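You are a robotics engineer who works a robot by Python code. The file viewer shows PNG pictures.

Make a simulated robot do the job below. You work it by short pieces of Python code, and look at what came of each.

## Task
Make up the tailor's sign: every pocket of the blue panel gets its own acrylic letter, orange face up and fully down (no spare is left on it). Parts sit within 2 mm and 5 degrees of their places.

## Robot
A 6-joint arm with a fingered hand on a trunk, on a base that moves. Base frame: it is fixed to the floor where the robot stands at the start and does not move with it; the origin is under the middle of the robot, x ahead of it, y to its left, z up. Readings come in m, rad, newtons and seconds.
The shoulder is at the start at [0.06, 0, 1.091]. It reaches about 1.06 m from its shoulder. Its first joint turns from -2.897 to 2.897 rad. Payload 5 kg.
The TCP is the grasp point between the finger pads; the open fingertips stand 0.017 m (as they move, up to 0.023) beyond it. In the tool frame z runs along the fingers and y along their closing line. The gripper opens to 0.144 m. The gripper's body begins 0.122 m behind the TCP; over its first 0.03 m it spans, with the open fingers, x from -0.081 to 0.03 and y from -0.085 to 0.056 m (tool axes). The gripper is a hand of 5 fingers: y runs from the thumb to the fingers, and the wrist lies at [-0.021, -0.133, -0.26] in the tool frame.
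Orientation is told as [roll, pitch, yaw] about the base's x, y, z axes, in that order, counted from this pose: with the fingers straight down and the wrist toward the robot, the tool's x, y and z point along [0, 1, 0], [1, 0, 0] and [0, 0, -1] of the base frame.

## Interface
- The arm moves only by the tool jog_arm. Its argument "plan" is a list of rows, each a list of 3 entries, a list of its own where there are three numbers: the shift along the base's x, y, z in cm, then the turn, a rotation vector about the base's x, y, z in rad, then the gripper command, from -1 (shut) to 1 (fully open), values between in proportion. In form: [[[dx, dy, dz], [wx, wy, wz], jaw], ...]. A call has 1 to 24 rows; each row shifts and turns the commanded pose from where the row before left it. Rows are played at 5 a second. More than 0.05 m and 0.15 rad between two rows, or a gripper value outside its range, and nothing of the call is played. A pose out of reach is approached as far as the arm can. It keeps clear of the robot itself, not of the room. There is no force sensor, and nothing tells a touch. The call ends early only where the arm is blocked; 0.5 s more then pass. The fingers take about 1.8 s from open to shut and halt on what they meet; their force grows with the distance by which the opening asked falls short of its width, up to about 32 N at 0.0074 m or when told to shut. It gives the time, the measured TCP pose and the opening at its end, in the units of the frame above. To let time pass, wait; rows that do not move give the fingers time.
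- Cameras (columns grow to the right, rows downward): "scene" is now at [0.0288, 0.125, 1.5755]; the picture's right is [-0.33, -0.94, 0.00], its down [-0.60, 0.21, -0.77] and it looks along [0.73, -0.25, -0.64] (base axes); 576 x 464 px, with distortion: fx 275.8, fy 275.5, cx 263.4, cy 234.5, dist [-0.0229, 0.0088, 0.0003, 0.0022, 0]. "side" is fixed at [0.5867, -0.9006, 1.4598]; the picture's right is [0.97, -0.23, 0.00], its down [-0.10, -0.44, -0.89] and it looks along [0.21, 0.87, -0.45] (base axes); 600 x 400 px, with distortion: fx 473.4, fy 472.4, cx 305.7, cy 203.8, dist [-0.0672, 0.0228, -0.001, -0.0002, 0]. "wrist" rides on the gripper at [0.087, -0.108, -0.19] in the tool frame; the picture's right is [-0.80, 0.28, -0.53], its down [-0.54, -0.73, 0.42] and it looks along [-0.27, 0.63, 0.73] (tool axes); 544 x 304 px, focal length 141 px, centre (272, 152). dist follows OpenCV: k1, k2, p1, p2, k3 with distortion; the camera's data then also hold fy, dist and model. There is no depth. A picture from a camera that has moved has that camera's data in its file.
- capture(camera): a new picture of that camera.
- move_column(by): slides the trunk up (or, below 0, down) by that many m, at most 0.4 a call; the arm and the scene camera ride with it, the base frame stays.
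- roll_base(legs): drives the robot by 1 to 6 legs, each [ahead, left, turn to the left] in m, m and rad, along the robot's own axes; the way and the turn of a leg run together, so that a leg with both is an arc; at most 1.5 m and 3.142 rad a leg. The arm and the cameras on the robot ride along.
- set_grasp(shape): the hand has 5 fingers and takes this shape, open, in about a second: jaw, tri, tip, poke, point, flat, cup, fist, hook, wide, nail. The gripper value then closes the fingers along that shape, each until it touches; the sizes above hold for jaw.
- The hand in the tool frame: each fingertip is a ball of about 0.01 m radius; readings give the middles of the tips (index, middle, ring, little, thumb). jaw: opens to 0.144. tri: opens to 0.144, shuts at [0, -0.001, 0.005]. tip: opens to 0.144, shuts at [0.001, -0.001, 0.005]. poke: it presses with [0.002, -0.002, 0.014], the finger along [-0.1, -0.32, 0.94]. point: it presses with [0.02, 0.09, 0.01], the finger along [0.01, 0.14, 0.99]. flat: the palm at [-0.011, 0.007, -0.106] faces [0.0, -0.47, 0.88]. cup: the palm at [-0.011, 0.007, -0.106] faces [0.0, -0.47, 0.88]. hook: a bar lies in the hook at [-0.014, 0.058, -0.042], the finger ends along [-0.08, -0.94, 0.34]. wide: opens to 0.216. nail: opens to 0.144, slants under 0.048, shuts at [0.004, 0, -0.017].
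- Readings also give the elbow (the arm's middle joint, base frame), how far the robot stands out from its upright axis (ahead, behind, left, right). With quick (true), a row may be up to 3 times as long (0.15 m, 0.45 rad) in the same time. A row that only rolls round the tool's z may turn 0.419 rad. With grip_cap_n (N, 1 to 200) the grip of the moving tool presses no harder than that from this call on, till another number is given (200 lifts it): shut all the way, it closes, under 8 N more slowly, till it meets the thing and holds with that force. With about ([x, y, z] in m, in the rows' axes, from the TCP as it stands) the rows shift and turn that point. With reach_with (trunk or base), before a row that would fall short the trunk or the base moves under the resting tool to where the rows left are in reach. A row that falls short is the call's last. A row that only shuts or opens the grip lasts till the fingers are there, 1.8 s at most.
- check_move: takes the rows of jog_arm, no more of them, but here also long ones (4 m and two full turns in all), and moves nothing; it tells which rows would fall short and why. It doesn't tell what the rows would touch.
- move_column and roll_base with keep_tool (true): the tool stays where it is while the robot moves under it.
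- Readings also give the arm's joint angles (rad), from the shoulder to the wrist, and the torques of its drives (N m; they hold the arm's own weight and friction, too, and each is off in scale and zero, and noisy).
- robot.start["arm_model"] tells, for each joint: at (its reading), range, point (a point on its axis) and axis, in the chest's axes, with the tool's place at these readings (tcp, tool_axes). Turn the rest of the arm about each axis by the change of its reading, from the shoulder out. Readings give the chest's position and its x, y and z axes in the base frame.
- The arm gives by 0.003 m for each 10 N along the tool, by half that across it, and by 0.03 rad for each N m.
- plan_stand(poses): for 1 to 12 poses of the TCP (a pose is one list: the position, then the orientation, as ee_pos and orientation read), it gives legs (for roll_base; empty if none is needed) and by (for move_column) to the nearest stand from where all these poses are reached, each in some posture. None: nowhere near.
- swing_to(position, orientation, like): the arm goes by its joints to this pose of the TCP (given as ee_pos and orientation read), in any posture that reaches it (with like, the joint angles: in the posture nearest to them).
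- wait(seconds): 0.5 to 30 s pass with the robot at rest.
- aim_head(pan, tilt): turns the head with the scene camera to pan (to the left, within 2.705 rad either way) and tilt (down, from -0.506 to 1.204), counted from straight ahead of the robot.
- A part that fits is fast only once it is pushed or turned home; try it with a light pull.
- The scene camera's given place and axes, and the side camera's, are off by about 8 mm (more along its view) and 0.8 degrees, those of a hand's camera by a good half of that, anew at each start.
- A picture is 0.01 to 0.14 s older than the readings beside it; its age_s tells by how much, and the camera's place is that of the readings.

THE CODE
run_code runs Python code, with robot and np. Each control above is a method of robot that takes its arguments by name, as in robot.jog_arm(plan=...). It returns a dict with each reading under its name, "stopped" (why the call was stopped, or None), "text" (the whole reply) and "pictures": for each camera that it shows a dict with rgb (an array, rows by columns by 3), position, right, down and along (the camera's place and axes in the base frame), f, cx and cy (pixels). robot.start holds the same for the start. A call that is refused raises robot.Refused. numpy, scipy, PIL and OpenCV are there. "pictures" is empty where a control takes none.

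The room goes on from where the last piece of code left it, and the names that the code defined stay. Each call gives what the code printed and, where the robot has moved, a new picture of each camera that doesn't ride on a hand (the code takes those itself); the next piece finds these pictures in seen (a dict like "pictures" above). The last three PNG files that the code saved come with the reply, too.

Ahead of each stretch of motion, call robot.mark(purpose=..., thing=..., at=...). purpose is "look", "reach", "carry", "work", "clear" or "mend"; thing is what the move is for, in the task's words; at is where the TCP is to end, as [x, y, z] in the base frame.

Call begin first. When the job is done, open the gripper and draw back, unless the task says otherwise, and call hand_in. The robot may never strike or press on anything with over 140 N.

Request:
begin()

```text
The code runs in /workdir/runs/start0.
t: 0.0
ee_pos: [0.4973, -0.2063, 1.246]
orientation: [0.0, -0.001, 0.001]
finger_gap: 0.1437
shape: jaw
fingertips: [[0.0089, 0.081, 0.0051], [-0.0163, 0.082, 0.0067], [-0.0396, 0.0822, -0.0001], [-0.0612, 0.0797, -0.0258], [0.0002, -0.0832, 0.0035]]
joint angles: [0.641, -0.19, 0.0, 1.707, 0.042, 1.316, -1.094]
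joint torques: [-0.78, -12.95, -2.35, -16.71, 1.47, -1.18, 0.21]
elbow: [0.0365, 0.0185, 1.4467]
trunk travel left (down, up): [-0.5, 0.09]
robot x, y, heading: [-0.0011, 0.0002, -0.002]
stands out: [0.606, 0.319, 0.319, 0.319]
chest position: [0.0001, -0.0008, 1.0913]
chest axes: [[1.0, 0.0, -0.0004], [0.0, 1.0, 0.0001], [0.0004, -0.0001, 1.0]]
head pan, tilt: [-0.335, 0.689]
at 0 s; pictures: scene, side
```

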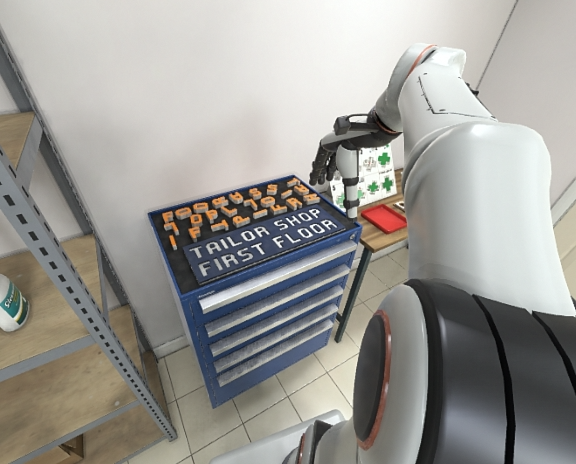

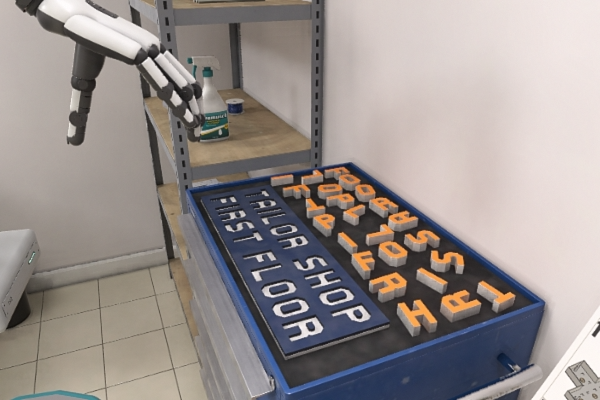

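```python
import cv2, json
from PIL import Image
s=robot.start
print(s.keys())
for k,v in s.items():
    if k not in('pictures','text'): print(k,v)
for k,p in s['pictures'].items():
    print(k,{a:(b if a!='rgb' else b.shape) for a,b in p.items()})
def crop(p,x0,y0,x1,y1,sc,name):
    im=p['rgb'] if isinstance(p,dict) else p
    c=cv2.resize(im[y0:y1,x0:x1],None,fx=sc,fy=sc,interpolation=cv2.INTER_CUBIC)
    Image.fromarray(c).save(name)
crop(s['pictures']['scene'],135,160,375,310,5,'a.png')
crop(s['pictures']['side'],170,150,560,400,3,'b.png')
```

```text
dict_keys(['stopped', 'text', 't', 'ee_pos', 'orientation', 'finger_gap', 'shape', 'fingertips', 'joint angles', 'joint torques', 'elbow', 'trunk travel left (down, up)', 'robot x, y, heading', 'stands out', 'chest position', 'chest axes', 'head pan, tilt', 'pictures', 'arm_model'])
stopped None
t 0.0
ee_pos [0.4973, -0.2063, 1.246]
orientation [0.0, -0.001, 0.001]
finger_gap 0.1437
shape jaw
fingertips [[0.0089, 0.081, 0.0051], [-0.0163, 0.082, 0.0067], [-0.0396, 0.0822, -0.0001], [-0.0612, 0.0797, -0.0258], [0.0002, -0.0832, 0.0035]]
joint angles [0.641, -0.19, 0.0, 1.707, 0.042, 1.316, -1.094]
joint torques [-0.78, -12.95, -2.35, -16.71, 1.47, -1.18, 0.21]
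elbow [0.0365, 0.0185, 1.4467]
trunk travel left (down, up) [-0.5, 0.09]
robot x, y, heading [-0.0011, 0.0002, -0.002]
stands out [0.606, 0.319, 0.319, 0.319]
chest position [0.0001, -0.0008, 1.0913]
chest axes [[1.0, 0.0, -0.0004], [0.0, 1.0, 0.0001], [0.0004, -0.0001, 1.0]]
head pan, tilt [-0.335, 0.689]
arm_model {'at': [0.64001, -0.18972, 0.0, 1.70676, 0.04276, 1.31598, -1.09467], 'range': [[-2.86234, 2.86234], [-1.46608, 2.05949], [0.0, 0.0], [0.03491, 2.56563], [-2.86234, 2.86234], [-2.86234, 2.86234], [-3.00197, 3.00197]], 'point': [[0.0596, 0.0001, -0.1714], [0.0596, 0.0001, 0.0003], [0.0435, 0.012, 0.1045], [0.0368, 0.017, 0.355], [0.1402, -0.0601, 0.4012], [0.3636, -0.2265, 0.4163], [0.4058, -0.2265, 0.3604]], 'axis': [[0.0004, -0.0001, -1.0], [0.5973, 0.802, 0.0002], [0.0, 0.0, 0.0], [0.5973, 0.802, 0.0002], [0.8009, -0.5964, 0.0541], [0.9157, 0.3968, 0.0641], [0.6022, -0.0001, -0.7984]], 'slides': [False, False, False, False, False, False, False], 'tcp': [0.4971, -0.2052, 0.1562], 'tool_axes': [[0.0001, 1.0, -0.0001], [1.0, -0.0001, 0.0004], [0.0004, -0.0001, -1.0]]}
scene {'position': array([0.0288, 0.125 , 1.5755]), 'right': array([-3.287e-01, -9.445e-01,  1.000e-04]), 'down': array([-0.6013,  0.2092, -0.7712]), 'along': array([ 0.7283, -0.2535, -0.6366]), 'f': 275.8, 'cx': 263.4, 'cy': 234.5, 'fy': 275.5, 'dist': array([-0.0229,  0.0088,  0.0003,  0.0022,  0.    ]), 'model': 'radial', 'age_s': 0.096, 'rgb': (464, 576, 3)}
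wrist {'position': array([ 0.3896, -0.1181,  1.4367]), 'right': array([ 0.2841, -0.7964,  0.5339]), 'down': array([-0.7247, -0.5429, -0.4243]), 'along': array([ 0.6278, -0.2663, -0.7314]), 'f': 140.6, 'cx': 272.0, 'cy': 152.0, 'age_s': 0.119, 'rgb': (304, 544, 3)}
side {'position': array([ 0.5867, -0.9006,  1.4598]), 'right': array([ 0.9728, -0.2317,  0.    ]), 'down': array([-0.1048, -0.44  , -0.8919]), 'along': array([ 0.2067,  0.8676, -0.4523]), 'f': 473.4, 'cx': 305.7, 'cy': 203.8, 'fy': 472.4, 'dist': array([-0.0672,  0.0228, -0.001 , -0.0002,  0.    ]), 'model': 'radial', 'age_s': 0.091, 'rgb': (400, 600, 3)}
at 0 s; pictures: a.png, b.png
```

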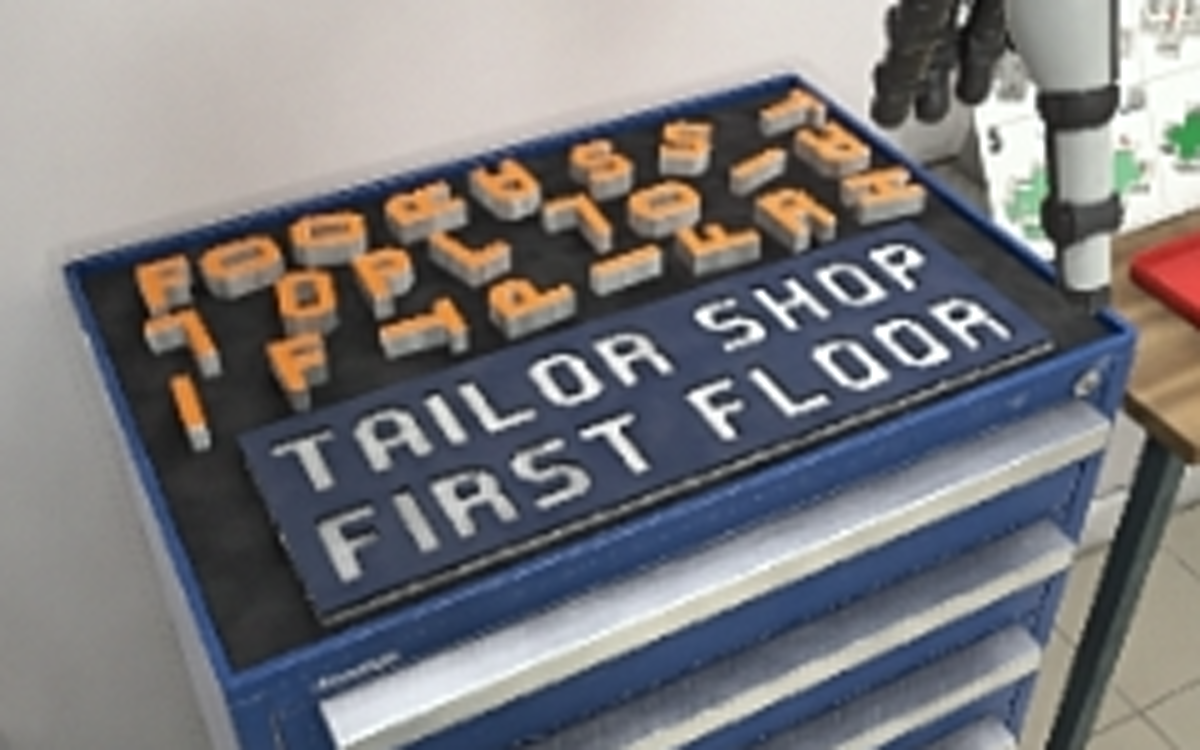

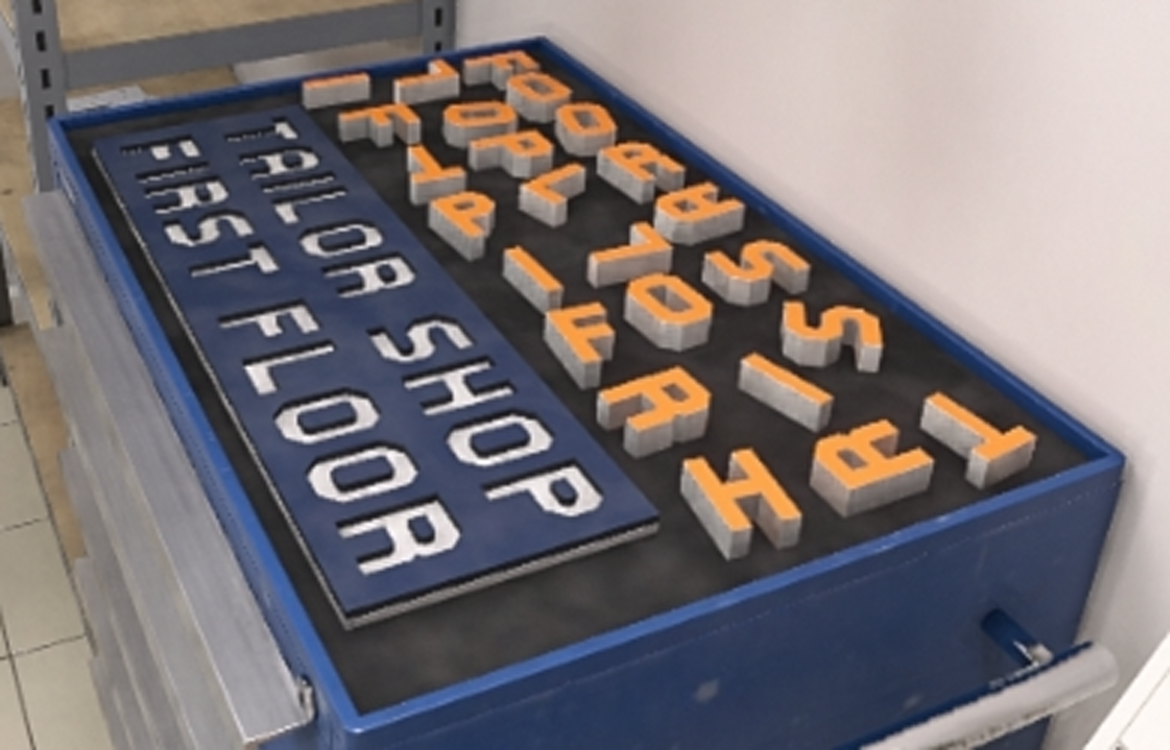

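```python
crop(s['pictures']['wrist'],0,0,544,304,2.5,'a.png')
r=robot.capture(camera='side')
print(r.keys()); print(r['text'])
a=r['pictures']['side']['rgb'].astype(float); b=s['pictures']['side']['rgb'].astype(float)
print((a-b).std(), np.abs(a-b).max())
import os; print(os.listdir('.'))
```

```text
dict_keys(['stopped', 'text', 'taken', 'pictures'])
taken
1.0831357976948557 5.0
['now.json', '.link', '.new', 'a.png', '.mark', '.shown', 'printed.txt', 'pics', 'b.png']
at 0 s; pictures: a.png
```

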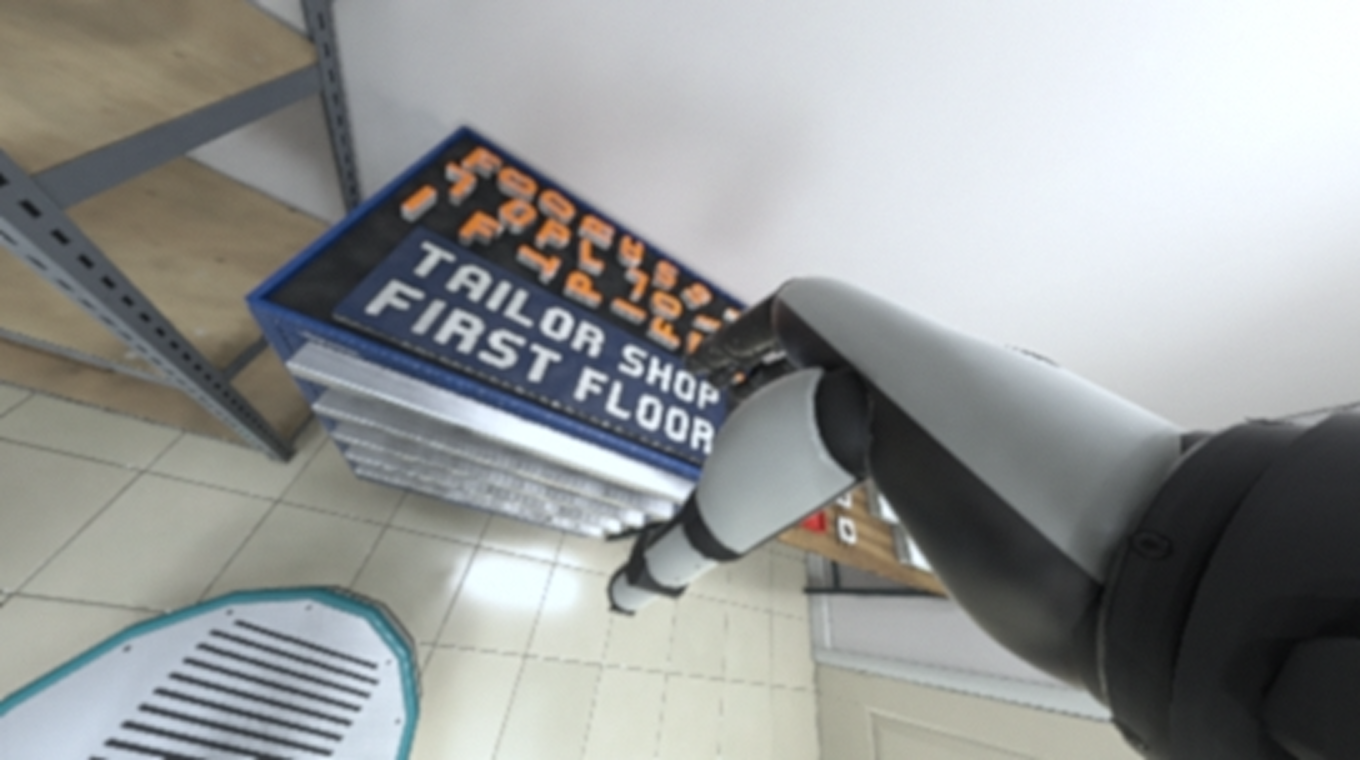

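```python
from scipy.spatial.transform import Rotation as Rot
from scipy.optimize import least_squares
class Cam:
    def __init__(s,p):
        s.pos=np.array(p['position'],float)
        R=np.array([p['right'],p['down'],p['along']],float).T
        u,_,vt=np.linalg.svd(R); s.R=u@vt   # cam->base
        s.fx=p['f']; s.fy=p.get('fy',p['f']); s.cx=p['cx']; s.cy=p['cy']
        s.dist=np.array(p.get('dist',np.zeros(5)),float)
        s.rgb=p['rgb']
    def copy(s):
        import copy; c=copy.copy(s); c.pos=s.pos.copy(); c.R=s.R.copy(); return c
    def adj(s,d):
        c=s.copy(); c.pos=s.pos+s.R@np.array(d[:3]); c.R=s.R@Rot.from_rotvec(d[3:6]).as_matrix(); return c
    def proj(s,P):
        P=np.asarray(P,float); q=(P-s.pos)@s.R
        x=q[...,0]/q[...,2]; y=q[...,1]/q[...,2]; k1,k2,p1,p2,k3=s.dist
        r2=x*x+y*y; f=1+k1*r2+k2*r2**2+k3*r2**3
        xd=x*f+2*p1*x*y+p2*(r2+2*x*x); yd=y*f+p1*(r2+2*y*y)+2*p2*x*y
        return np.stack([s.fx*xd+s.cx,s.fy*yd+s.cy],-1)
    def ray(s,uv):
        uv=np.asarray(uv,float); xd=(uv[...,0]-s.cx)/s.fx; yd=(uv[...,1]-s.cy)/s.fy
        x,y=xd.copy(),yd.copy(); k1,k2,p1,p2,k3=s.dist
        for i in range(10):
            r2=x*x+y*y; f=1+k1*r2+k2*r2**2+k3*r2**3
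            x,y=(xd-2*p1*x*y-p2*(r2+2*x*x))/f,(yd-p1*(r2+2*y*y)-2*p2*x*y)/f
        d=np.stack([x,y,np.ones_like(x)],-1)@s.R.T
        return d/np.linalg.norm(d,axis=-1,keepdims=True)
    def onz(s,uv,z):
        d=s.ray(uv); t=(z-s.pos[2])/d[...,2]; return s.pos+d*t[...,None]
def tri(obs):
    A=np.zeros((3,3));b=np.zeros(3)
    for c,uv in obs:
        d=c.ray(uv); M=np.eye(3)-np.outer(d,d); A+=M; b+=M@c.pos
    P=np.linalg.solve(A,b); return P,[np.round(c.proj(P)-uv,1) for c,uv in obs]
C0={k:Cam(p) for k,p in s['pictures'].items()}
sc=lambda x,y:np.array([135+(x+.5)/5-.5,160+(y+.5)/5-.5])
sd=lambda x,y:np.array([170+(x+.5)/3-.5,150+(y+.5)/3-.5])
wr=lambda x,y:np.array([(x+.5)/2.5-.5,(y+.5)/2.5-.5])
pts={'cabFL':(sc(228,682),sd(50,120),wr(247,297)),'cabBL':(sc(66,266),sd(543,37),wr(465,126)),'cabBR':(sc(793,73),sd(1124,458),None),'cabFR':(sc(1134,326),sd(352,725),None),
'panFL':(sc(322,612),sd(92,141),wr(333,312)),'panBL':(sc(238,436),sd(296,106),wr(415,228)),'panBR':(sc(915,222),sd(659,518),None),'panFR':(sc(1052,338),sd(345,612),None)}
for k,v in pts.items():
    o=[(C0[n],u) for n,u in zip(['scene','side','wrist'],v) if u is not None]
    print(k,*tri(o))
```

```text
cabFL [0.54789927 0.18514193 0.97020937] [array([-0.2, -0.2]), array([ 1.3, -1. ]), array([-0.6,  1.7])]
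cabBL [0.99212944 0.26088259 0.97086705] [array([-0.3, -0.3]), array([ 0.2, -0.4]), array([0. , 0.7])]
cabBR [ 1.10935414 -0.39968829  0.96572092] [array([-0.2, -0.5]), array([-0.9,  1.4])]
cabFR [ 0.66331027 -0.47307257  0.96467311] [array([-0. , -0.1]), array([-0.1,  0.1])]
panFL [0.57878618 0.12814303 0.97313633] [array([-0.1, -0.3]), array([ 0.8, -0.4]), array([-0.6,  0.9])]
panBL [0.74384819 0.15776961 0.97345613] [array([-0.4,  0.3]), array([ 0. , -0.7]), array([0.7, 0.6])]
panBR [ 0.83924095 -0.38532449  0.96812907] [array([-0.5, -0.8]), array([-1.4,  1.9])]
panFR [ 0.6718664  -0.40820255  0.96560004] [array([-0.4, -0.4]), array([-1.,  1.])]
at 0 s; pictures: none, as the robot has not moved
```

```python
def rectify(c,z,org,ang,ur,vr,res=0.0005,img=None,interp=cv2.INTER_CUBIC):
    # sign frame: u to the right (reading direction), v up (away from the robot)
    eu=np.array([np.sin(ang),-np.cos(ang),0]); ev=np.array([np.cos(ang),np.sin(ang),0])
    U,V=np.meshgrid(np.arange(ur[0],ur[1],res)+res/2,np.arange(vr[1],vr[0],-res)-res/2)
    P=np.array([org[0],org[1],z])+U[...,None]*eu+V[...,None]*ev
    uv=c.proj(P).astype(np.float32)
    return cv2.remap(c.rgb if img is None else img,uv[...,0],uv[...,1],interp)
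ang0=np.radians(9.9); org0=np.array([0.708,-0.127])
for n,f in [('scene','a.png'),('side','b.png')]:
    Image.fromarray(rectify(C0[n],0.98,org0,ang0,(-0.36,0.36),(-0.13,0.37))).save(f)
```

```text
at 0 s; pictures: a.png, b.png
```

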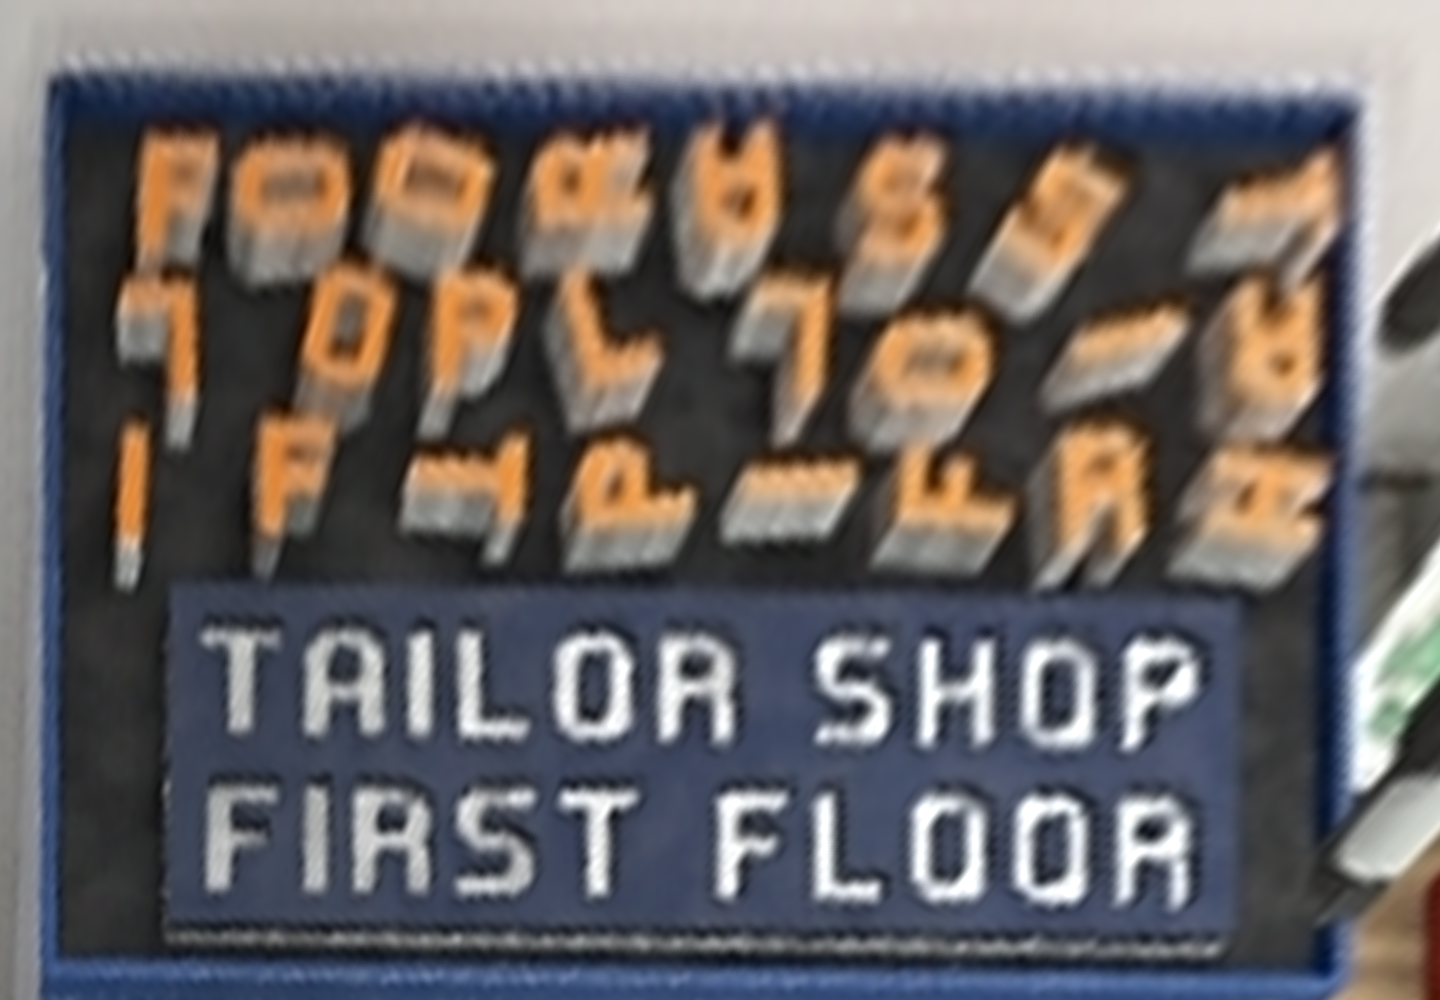

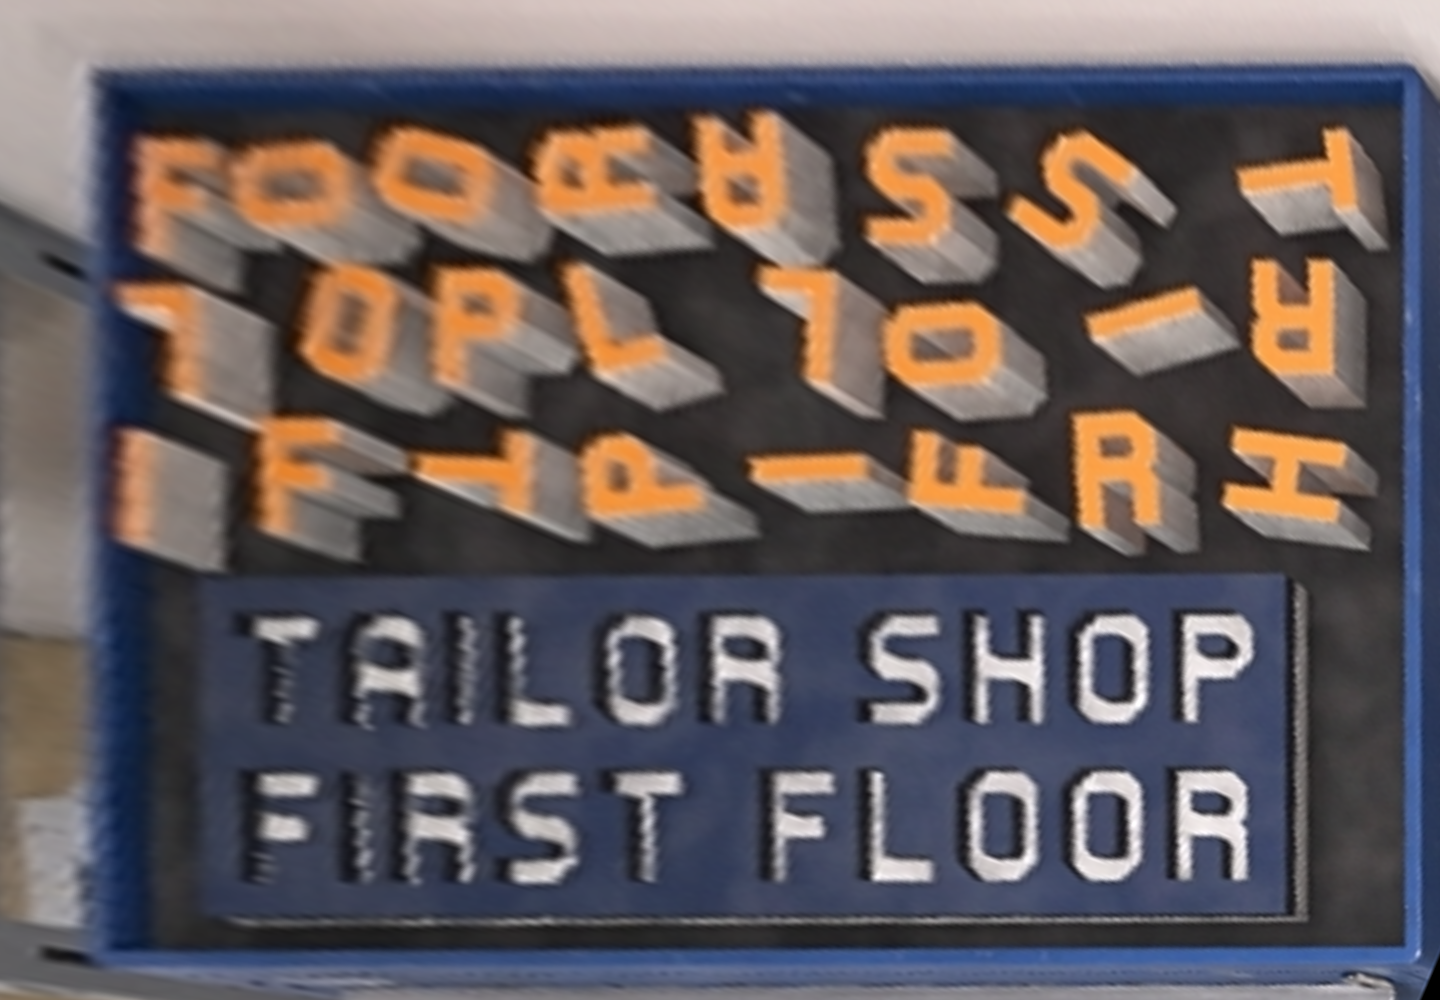

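```python
Image.fromarray(rectify(C0['side'],0.98,org0,ang0,(0.04,0.35),(0.09,0.33),res=0.00022,interp=cv2.INTER_LANCZOS4)).save('a.png')
Image.fromarray(rectify(C0['side'],0.965,org0,ang0,(0.0,0.32),(-0.11,0.10),res=0.00022,interp=cv2.INTER_LANCZOS4)).save('b.png')
crop(s['pictures']['side'],335,225,525,345,8,'c.png')
```

```text
at 0 s; pictures: a.png, b.png, c.png
```

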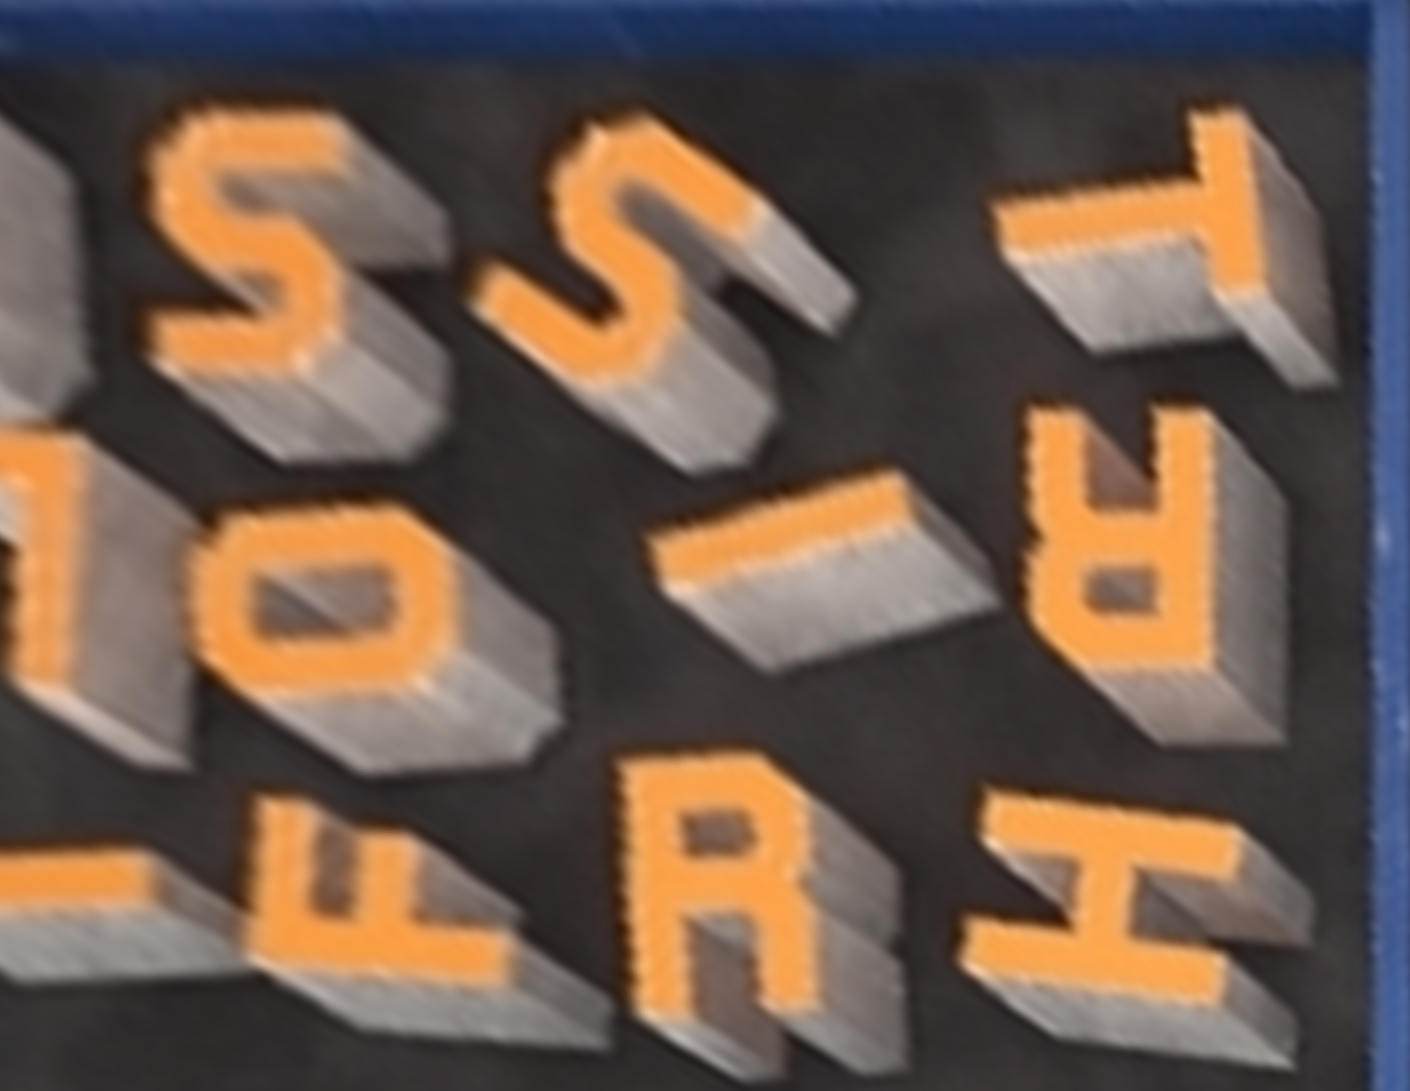

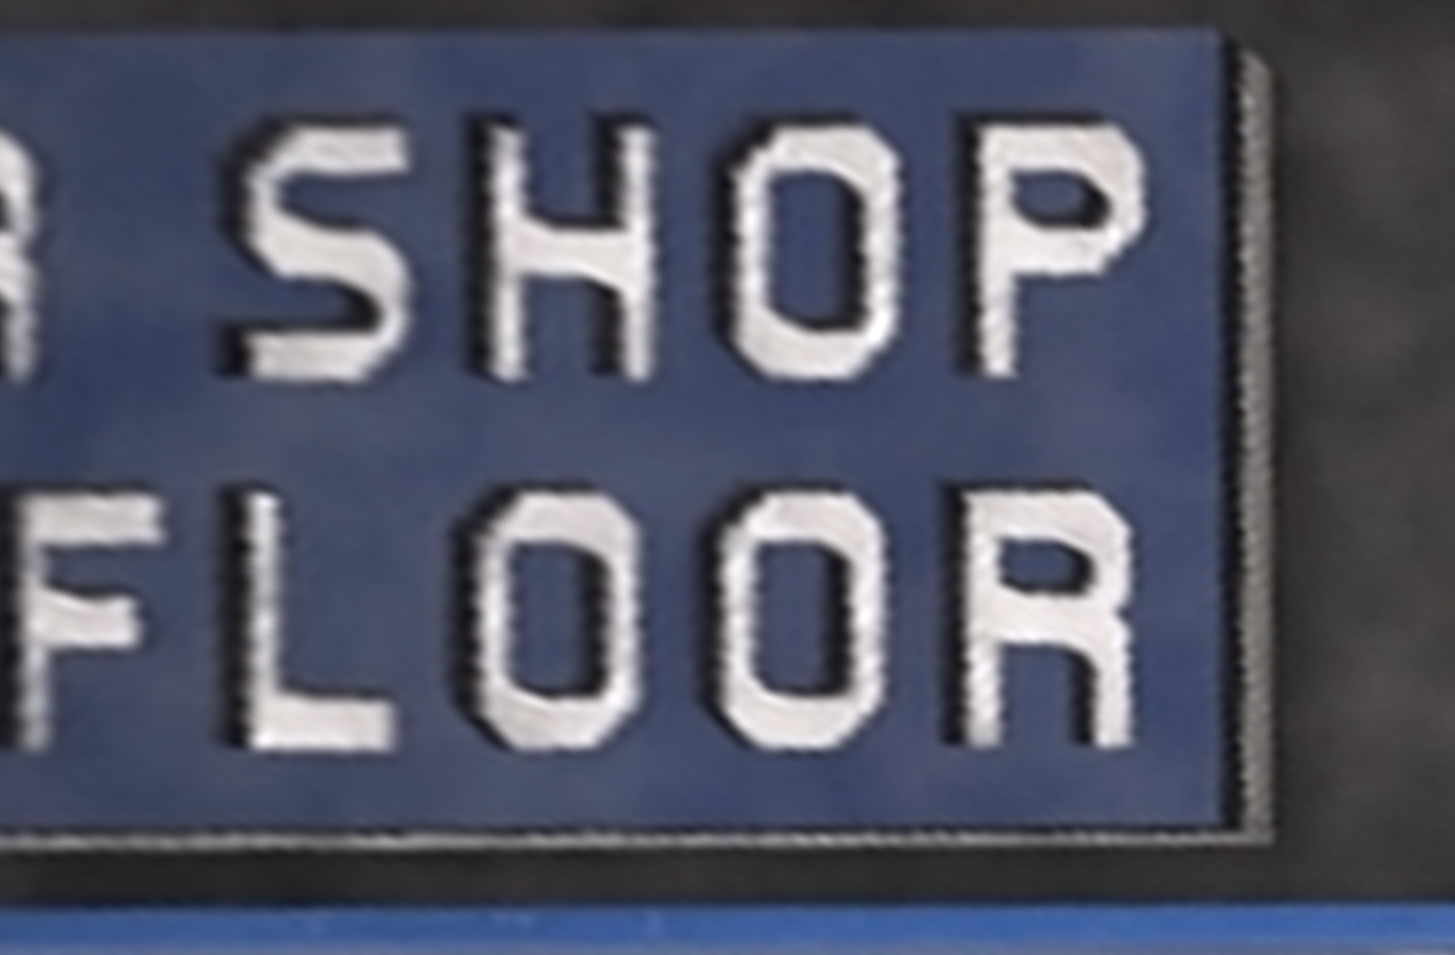

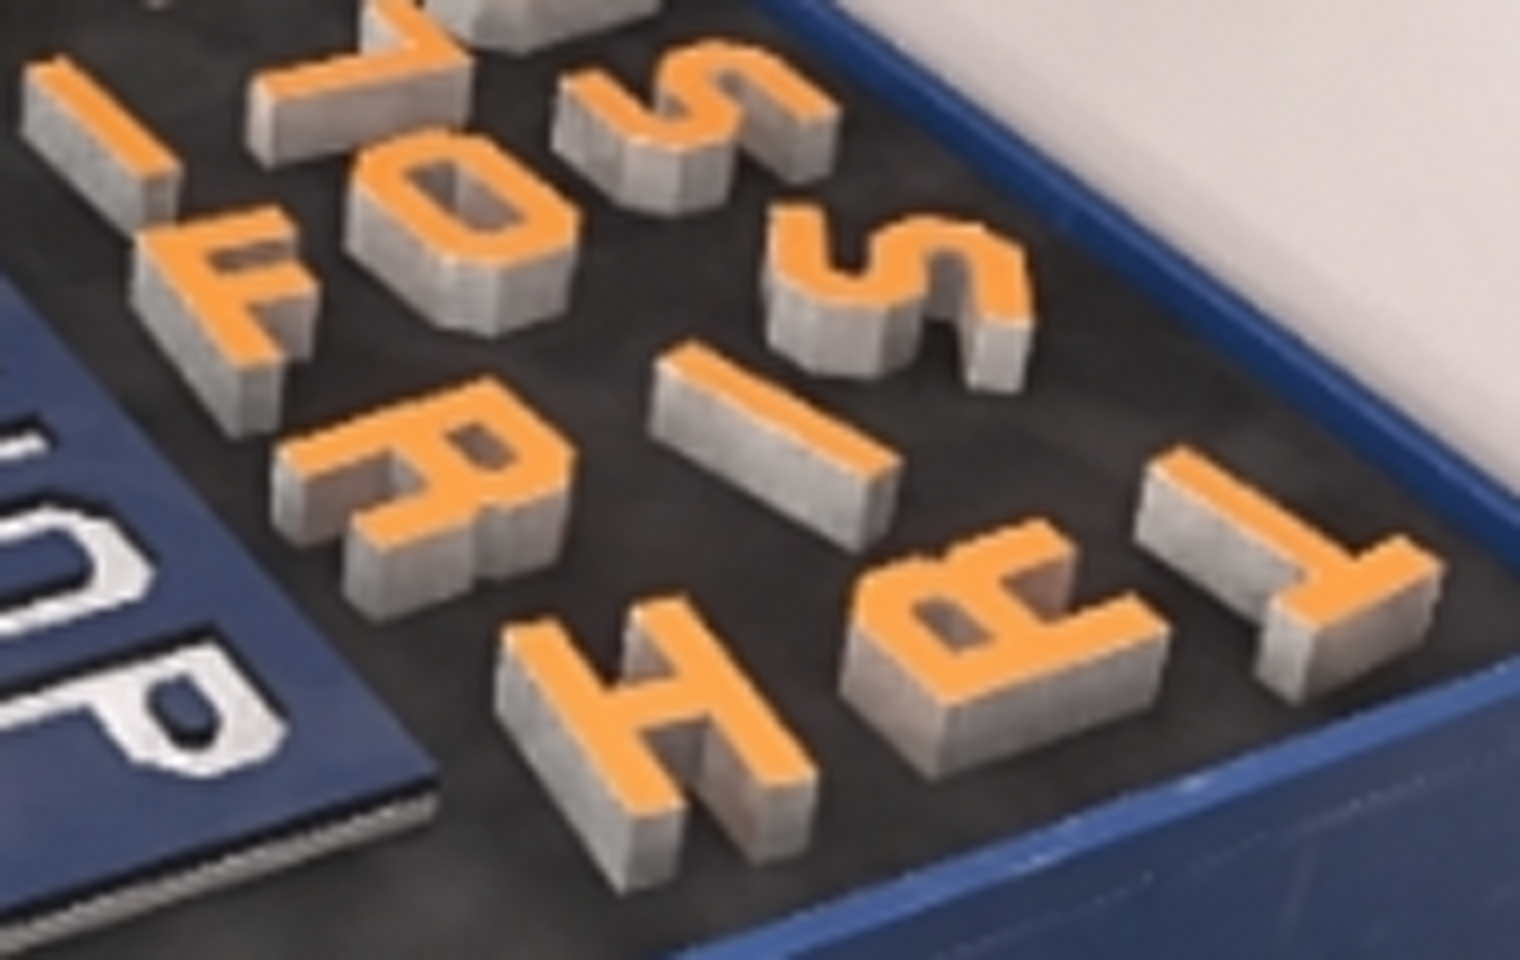

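```python
import os,shutil,time
print(os.cpu_count(), shutil.which('gcc'), shutil.which('cc'))
for m in ['numba','shapely','torch','matplotlib','skimage']:
    try: __import__(m); print(m,'ok')
    except Exception as e: print(m,'no')
am=s['arm_model']
AT=np.array(am['at']);RNG=np.array(am['range']);PT=np.array(am['point']);AX=np.array(am['axis'])
TCP0=np.array(am['tcp']);TA0=np.array(am['tool_axes']).T
JI=[0,1,3,4,5,6]
def rotm(a,t):
    a=a/np.linalg.norm(a);K=np.array([[0,-a[2],a[1]],[a[2],0,-a[0]],[-a[1],a[0],0]])
    return np.eye(3)+np.sin(t)*K+(1-np.cos(t))*K@K
def fk(q,full=False):
    R=np.eye(3);p=np.zeros(3);ps=[];axs=[]
    for j in JI:
        ps.append(R@PT[j]+p);axs.append(R@AX[j])
        Rj=rotm(AX[j],q[j]-AT[j]); p=p+R@(PT[j]-Rj@PT[j]); R=R@Rj
    P=R@TCP0+p; Rt=R@TA0
    return (P,Rt,np.array(ps),np.array(axs)) if full else (P,Rt)
R0=np.array([[0,1,0],[1,0,0],[0,0,-1.]]).T
def Rtool(rpy): return Rot.from_euler('xyz',rpy).as_matrix()@R0
def ik(P,R,q,it=40):
    q=np.array(q,float)
    for i in range(it):
        p,r,ps,axs=fk(q,True)
        e=np.r_[P-p,0.3*Rot.from_matrix(R@r.T).as_rotvec()]
        if np.linalg.norm(e)<1e-5: break
        J=np.vstack([np.cross(axs,p-ps).T,0.3*axs.T])
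        dq=J.T@np.linalg.solve(J@J.T+1e-5*np.eye(6),e)
        dq*=min(1,0.3/np.abs(dq).max())
        q[JI]+=dq; q=np.clip(q,RNG[:,0],RNG[:,1])
    p,r,ps,axs=fk(q,True); J=np.vstack([np.cross(axs,p-ps).T,0.3*axs.T])
    return q,np.linalg.norm(np.r_[P-p,0.3*Rot.from_matrix(R@r.T).as_rotvec()]),np.linalg.svd(J)[1][-1]
print(fk(AT,True))
# yaw range for points given in the chest frame (heading = sign normal)
def yawrange(P,smin=0.02):
    q=AT.copy();p0=TCP0
    for a in np.linspace(0,1,15): q,e,sv=ik(p0+(P-p0)*a,Rtool([0,0,0]),q)
    if e>1e-3: return None
    out=[]
    for sg in(-1,1):
        qq=q.copy();last=0
        for y in range(5,275,5):
            q2,e,sv=ik(P,Rtool([0,0,np.radians(sg*y)]),qq)
            if e>1e-3 or sv<smin or np.abs(q2-qq).max()>0.5: break
            qq=q2;last=sg*y
        out.append(last)
    return out
for dz in(-0.11,-0.2,0.05):
  print('dz',dz)
  for x in(0.47,0.55,0.66,0.74,0.82):
    print(x,[yawrange(np.array([x,y,dz])) for y in(0.3,0.15,0,-0.15,-0.3)])
```

```text
2 None None
numba no
shapely no
torch no
matplotlib no
skimage no
(array([ 0.4971, -0.2052,  0.1562]), array([[ 1.e-04,  1.e+00,  4.e-04],
       [ 1.e+00, -1.e-04, -1.e-04],
       [-1.e-04,  4.e-04, -1.e+00]]), array([[ 5.960e-02,  1.000e-04, -1.714e-01],
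       [ 5.960e-02,  1.000e-04,  3.000e-04],
       [ 3.680e-02,  1.700e-02,  3.550e-01],
       [ 1.402e-01, -6.010e-02,  4.012e-01],
       [ 3.636e-01, -2.265e-01,  4.163e-01],
       [ 4.058e-01, -2.265e-01,  3.604e-01]]), array([[ 4.000e-04, -1.000e-04, -1.000e+00],
       [ 5.973e-01,  8.020e-01,  2.000e-04],
       [ 5.973e-01,  8.020e-01,  2.000e-04],
       [ 8.009e-01, -5.964e-01,  5.410e-02],
       [ 9.157e-01,  3.968e-01,  6.410e-02],
       [ 6.022e-01, -1.000e-04, -7.984e-01]]))
dz -0.11
0.47 [[-185, 155], [-200, 135], [-220, 115], [-240, 95], [-255, 80]]
0.55 [[-195, 150], [-205, 135], [-220, 120], [-240, 100], [-255, 85]]
0.66 [[-95, 135], [-135, 130], [-160, 115], [-160, 100], [-150, 80]]
0.74 [[-70, 100], [-100, 110], [-120, 105], [-125, 85], [-115, 50]]
0.82 [[-40, 65], [-70, 75], [-85, 70], [-90, 50], [-85, 25]]
dz -0.2
0.47 [[-180, 20], [-195, 5], None, [-10, 100], [-25, 85]]
0.55 [[-190, 20], [-200, 0], [0, 0], [-5, 100], [-25, 90]]
0.66 [[-105, 140], [-160, 10], [0, 120], [-185, 105], [-160, 90]]
0.74 [[-75, 105], [-105, 115], [-125, 110], [-130, 90], [-125, 55]]
0.82 [[-45, 70], [-75, 80], [-90, 75], [-95, 55], [-90, 30]]
dz 0.05
0.47 [[-100, 150], [-135, 130], [-165, 110], [-175, 90], [-175, 75]]
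0.55 [[-95, 140], [-120, 130], [-140, 110], [-155, 95], [-155, 80]]
0.66 [[-75, 110], [-100, 120], [-120, 110], [-130, 90], [-125, 60]]
0.74 [[-50, 80], [-80, 85], [-95, 80], [-105, 60], [-95, 30]]
0.82 [[-10, 35], [-45, 50], [-65, 45], [-70, 30], None]
at 0 s; pictures: none, as the robot has not moved
```

```python
SH=dict(H=0.055,W=0.039,t=0.011,c=0.006,wL=0.037,wF=0.037,wF2=0.030,ym=0.0,yA=-0.004,yF=0.0,wT=0.039)
def strokes(ch,S):
    t=S['t'];h=(S['H']-t)/2;w=(S['W']-t)/2;c=S['c'];ym=S['ym']
    if ch=='I': return [[(0,-h),(0,h)]]
    if ch=='T': w=(S['wT']-t)/2; return [[(-w,h),(w,h)],[(0,h),(0,-h)]]
    if ch=='L': w=(S['wL']-t)/2; return [[(-w,h),(-w,-h),(w,-h)]]
    if ch=='F': w=(S['wF']-t)/2; return [[(-w,-h),(-w,h),(w,h)],[(-w,S['yF']),(-w+S['wF2']-t,S['yF'])]]
    if ch=='H': return [[(-w,-h),(-w,h)],[(w,-h),(w,h)],[(-w,0),(w,0)]]
    if ch=='O': return [[(0,h),(w-c,h),(w,h-c),(w,-h+c),(w-c,-h),(-w+c,-h),(-w,-h+c),(-w,h-c),(-w+c,h),(0,h)]]
    P=[(-w,-h),(-w,h),(w-c,h),(w,h-c),(w,ym+c),(w-c,ym),(-w,ym)]
    if ch=='P': return [P]
    if ch=='R': return [P,[(0,ym),(w-c,ym),(w,ym-c),(w,-h)]]
    if ch=='A': return [[(-w,-h),(-w,h-c),(-w+c,h),(w-c,h),(w,h-c),(w,-h)],[(-w,S['yA']),(w,S['yA'])]]
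    if ch=='S': return [[(w,h),(-w+c,h),(-w,h-c),(-w,c),(-w+c,0),(w-c,0),(w,-c),(w,-h+c),(w-c,-h),(-w,-h)]]
def boxes(ch,S,grow=0):
    out=[];r=S['t']/2+grow
    for pl in strokes(ch,S):
        pl=np.array(pl,float);d=np.diff(pl,axis=0);L=np.linalg.norm(d,axis=1);d/=L[:,None]
        for i in range(len(d)):
            e0=r if i==0 else r*np.tan(np.arccos(np.clip(d[i]@d[i-1],-1,1))/2)
            e1=r if i==len(d)-1 else r*np.tan(np.arccos(np.clip(d[i]@d[i+1],-1,1))/2)
            a=pl[i]-d[i]*e0;b=pl[i+1]+d[i]*e1
            out.append(((a+b)/2,d[i],(L[i]+e0+e1)/2,r))
    return out
def sdf(bx,x,y,eucl=False):
    D=None
    for c,d,hl,r in bx:
        X=x-np.float32(c[0]);Y=y-np.float32(c[1]);d0=np.float32(d[0]);d1=np.float32(d[1])
        a=np.abs(X*d0+Y*d1)-np.float32(hl);b=np.abs(Y*d0-X*d1)-np.float32(r)
        e=np.maximum(a,b)
        if eucl: e=np.where(e>0,np.hypot(np.maximum(a,0),np.maximum(b,0)),e)
        D=e if D is None else np.minimum(D,e)
    return D
EU=lambda a:np.array([np.sin(a),-np.cos(a),0.]);EV=lambda a:np.array([np.cos(a),np.sin(a),0.]);EZ=np.array([0,0,1.])
def GR(a): return np.array([EU(a),EV(a),EZ]).T   # glyph->base
SS=3
class Patch:
    def __init__(s,cam,P,R,hw=0.026,hh=0.034,pad=4):
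        s.cam=cam;s.ok=False
        cs=P+np.array([[a*hw,b*hh,0] for a,b in((-1,-1),(1,-1),(1,1),(-1,1))])@R.T
        if (((cs-cam.pos)@cam.R)[:,2]<0.03).any(): return
        uv=cam.proj(cs);h,w=cam.rgb.shape[:2]
        if uv.min()<0 or uv[:,0].max()>w-1 or uv[:,1].max()>h-1: return
        x0,y0=np.maximum(np.floor(uv.min(0)).astype(int)-pad,0);x1,y1=np.minimum(np.ceil(uv.max(0)).astype(int)+pad+1,[w,h])
        s.box=(x0,y0,x1,y1);s.img=cam.rgb[y0:y1,x0:x1].astype(np.float32)
        xs=x0+(np.arange((x1-x0)*SS)+.5)/SS-.5;ys=y0+(np.arange((y1-y0)*SS)+.5)/SS-.5
        s.d=cam.ray(np.stack(np.meshgrid(xs,ys),-1)).astype(np.float32)
        m=np.zeros((y1-y0,x1-x0),np.uint8);cv2.fillConvexPoly(m,np.round((uv-[x0,y0])*16).astype(np.int32),1,shift=4);s.m=m>0
        s.soft=np.linalg.norm(P-cam.pos)/cam.fx/SS*1.3;s.ok=True
    def loc(s,P,R,dz=0):
        o=((s.cam.pos-P)@R).astype(np.float32);d=s.d@R.astype(np.float32);t=(np.float32(dz)-o[2])/d[...,2]
        return o[0]+t*d[...,0],o[1]+t*d[...,1]
    def cov(s,D): return np.clip(0.5-D/np.float32(s.soft),0,1)
    def down(s,c,sig): return cv2.GaussianBlur(c,(0,0),sig*SS)[SS//2::SS,SS//2::SS]
def orange(im): return im[...,0]-im[...,2]
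def letter_res(pt,bx,P,R,sig,ret=False):
    c=pt.cov(sdf(bx,*pt.loc(P,R)))
    A=np.stack([pt.down(c,sig)[pt.m],pt.down(c,sig*2)[pt.m],np.ones(pt.m.sum(),np.float32)],1).astype(float)
    y=orange(pt.img)[pt.m];k=np.linalg.solve(A.T@A+1e-6*np.eye(3),A.T@y)
    return (y-A@k,k) if ret else y-A@k
def gn(f,x,st,it=6,hub=None,prior=None):
    x=np.array(x,float);st=np.array(st,float)
    for i in range(it):
        r=f(x);J=np.stack([(f(x+np.eye(len(x))[j]*st[j])-r) for j in range(len(x))],1)
        w=np.ones(len(r)) if hub is None else 1/(1+(r/hub)**2)
        Hh=J.T@(J*w[:,None]);dx=-np.linalg.solve(Hh+1e-7*np.trace(Hh)/len(x)*np.eye(len(x)),J.T@(r*w));x=x+dx*st
        if np.abs(dx).max()<0.15: break
    r=f(x);return x,r,Hh/np.outer(st,st)
def s2b(px,py,z): return np.r_[org0,z]+EU(ang0)*(-0.36+px*0.0005)+EV(ang0)*(0.37-py*0.0005)
init=[('F1','F',175,195,0),('O1','O',287,185,90),('O2','O',430,175,75),('R1','R',592,170,95),('A','A',738,172,182),('S1','S',908,187,0),('S2','S',1072,192,-38),('T1','T',1295,178,-84),
('L1','L',158,342,180),('O3','O',348,325,-10),('P1','P',477,327,0),('L2','L',612,315,18),('L3','L',798,328,180),('O4','O',945,345,92),('I1','I',1145,318,108),('R2','R',1293,318,180),
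('I2','I',135,487,0),('F2','F',300,475,0),('T2','T',475,470,-90),('P2','P',642,475,95),('I3','I',810,467,90),('F3','F',968,475,85),('R3','R',1117,470,3),('H','H',1285,475,84)]
LET={}
cam=C0['side'];t0=time.time()
for n,ch,px,py,a in init:
    P=s2b(px,py,0.98);th=ang0+np.radians(a);bx=boxes(ch,SH)
    for sig in(1.5,0.7):
        pt=Patch(cam,P,GR(th),hw=0.024,hh=0.032)
        x,r,_=gn(lambda x:letter_res(pt,bx,np.r_[x[:2],0.98],GR(x[2]),sig),[P[0],P[1],th],[2e-4,2e-4,0.008],hub=40)
        P=np.r_[x[:2],0.98];th=x[2]
    LET[n]=dict(ch=ch,P=P,th=th);print(n,P.round(4),round(np.degrees(th-ang0),1),r.std().round(1))
print(time.time()-t0)
```

```text
F1 [0.9287 0.1846 0.98  ] -3.3 15.5
O1 [0.9444 0.1318 0.98  ] 95.9 5.7
O2 [0.9615 0.0627 0.98  ] 76.3 6.9
R1 [ 0.9775 -0.0154  0.98  ] 95.1 4.3
A [ 0.9896 -0.0889  0.98  ] 185.4 8.1
S1 [ 0.9967 -0.1724  0.98  ] 0.0 4.4
S2 [ 1.0087 -0.2529  0.98  ] -34.5 5.7
T1 [ 1.036  -0.3626  0.98  ] -82.8 4.8
L1 [0.8557 0.1833 0.98  ] 177.0 14.3
O3 [0.8821 0.0916 0.98  ] -12.8 3.6
P1 [0.8912 0.0284 0.98  ] 0.2 4.2
L2 [ 0.9095 -0.0384  0.98  ] 15.4 3.8
L3 [ 0.9191 -0.1283  0.98  ] 175.3 4.9
O4 [ 0.9218 -0.2023  0.98  ] 94.1 5.4
I1 [ 0.9546 -0.2993  0.98  ] 106.6 4.2
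R2 [ 0.9656 -0.3728  0.98  ] 179.5 7.7
I2 [0.7824 0.1811 0.98  ] -3.1 12.3
F2 [0.8022 0.103  0.98  ] 0.0 4.0
T2 [0.8201 0.0183 0.98  ] -93.1 2.9
P2 [ 0.8328 -0.0648  0.98  ] 96.3 4.4
I3 [ 0.8499 -0.1476  0.98  ] 92.7 3.7
F3 [ 0.8621 -0.2262  0.98  ] 85.9 5.8
R3 [ 0.8757 -0.299   0.98  ] 3.0 5.4
H [ 0.8871 -0.3825  0.98  ] 82.4 5.9
1.0815238952636719
at 0 s; pictures: none, as the robot has not moved
```

```python
good=[n for n in LET if n not in('F1','L1','I2')]
keys=list(SH.keys())
sig=0.7
for rep in range(3):
    pts_={n:Patch(cam,LET[n]['P'],GR(LET[n]['th']),hw=0.024,hh=0.032) for n in good}
    def f(x):
        S=dict(zip(keys,x[:-1]))
        return np.concatenate([letter_res(pts_[n],boxes(LET[n]['ch'],S),LET[n]['P'],GR(LET[n]['th']),x[-1]) for n in good])
    x,r,_=gn(f,[SH[k] for k in keys]+[sig],[2e-4]*len(keys)+[0.03],it=4,hub=30)
    SH=dict(zip(keys,x[:-1]));sig=x[-1];print({k:round(v*1000,2) for k,v in SH.items()},sig,r.std())
    for n in good:
        L=LET[n];bx=boxes(L['ch'],SH)
        x,r,_=gn(lambda x:letter_res(pts_[n],bx,np.r_[x[:2],0.98],GR(x[2]),sig),[L['P'][0],L['P'][1],L['th']],[2e-4,2e-4,0.008],hub=30)
        L['P']=np.r_[x[:2],0.98];L['th']=x[2]
res=np.zeros(cam.rgb.shape[:2],np.float32)
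for n in good:
    L=LET[n];pt=pts_[n];r,k=letter_res(pt,boxes(L['ch'],SH),L['P'],GR(L['th']),sig,True)
    x0,y0,x1,y1=pt.box;res[y0:y1,x0:x1][pt.m]=r;print(n,k.round(0),r.std().round(1),end='; ')
Image.fromarray(np.clip(128+4*rectify(cam,0.98,org0,ang0,(-0.33,0.35),(0.09,0.33),res=0.00045,img=res),0,255).astype(np.uint8)).save('a.png')
```

```text
{'H': np.float64(56.04), 'W': np.float64(39.31), 't': np.float64(11.6), 'c': np.float64(6.03), 'wL': np.float64(37.5), 'wF': np.float64(37.37), 'wF2': np.float64(30.86), 'ym': np.float64(-0.05), 'yA': np.float64(-4.54), 'yF': np.float64(-0.01), 'wT': np.float64(39.33)} 0.6663924858246038 4.631377915601207
{'H': np.float64(56.14), 'W': np.float64(39.29), 't': np.float64(11.6), 'c': np.float64(6.02), 'wL': np.float64(37.37), 'wF': np.float64(37.11), 'wF2': np.float64(30.82), 'ym': np.float64(-0.04), 'yA': np.float64(-4.66), 'yF': np.float64(0.01), 'wT': np.float64(39.34)} 0.6669435634817219 4.519029713518982
{'H': np.float64(56.18), 'W': np.float64(39.29), 't': np.float64(11.61), 'c': np.float64(6.01), 'wL': np.float64(37.28), 'wF': np.float64(36.91), 'wF2': np.float64(30.82), 'ym': np.float64(-0.03), 'yA': np.float64(-4.67), 'yF': np.float64(0.04), 'wT': np.float64(39.35)} 0.6684245484293199 4.497507860175397
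O1 [ 12. 158.  10.] 5.3; O2 [ 24. 147.  14.] 6.8; R1 [ 21. 159.   9.] 3.5; A [ -9. 208.  -1.] 7.9; S1 [ 21. 152.  12.] 4.2; S2 [ 15. 163.   9.] 3.5; T1 [ 19. 152.   8.] 3.6; O3 [ 25. 157.   9.] 2.9; P1 [ 27. 154.  10.] 3.5; L2 [  8. 180.   7.] 4.1; L3 [  8. 176.   5.] 4.0; O4 [ 11. 167.  12.] 4.3; I1 [ 24. 147.   9.] 3.5; R2 [  5. 163.  13.] 6.2; F2 [ 16. 180.   5.] 4.0; T2 [ 21. 176.   3.] 2.1; P2 [ 19. 170.   5.] 3.6; I3 [ 26. 161.   4.] 2.6; F3 [  7. 178.   6.] 4.5; R3 [ 15. 156.  12.] 4.9; H [ 20. 146.  11.] 4.6;
at 0 s; pictures: a.png
```

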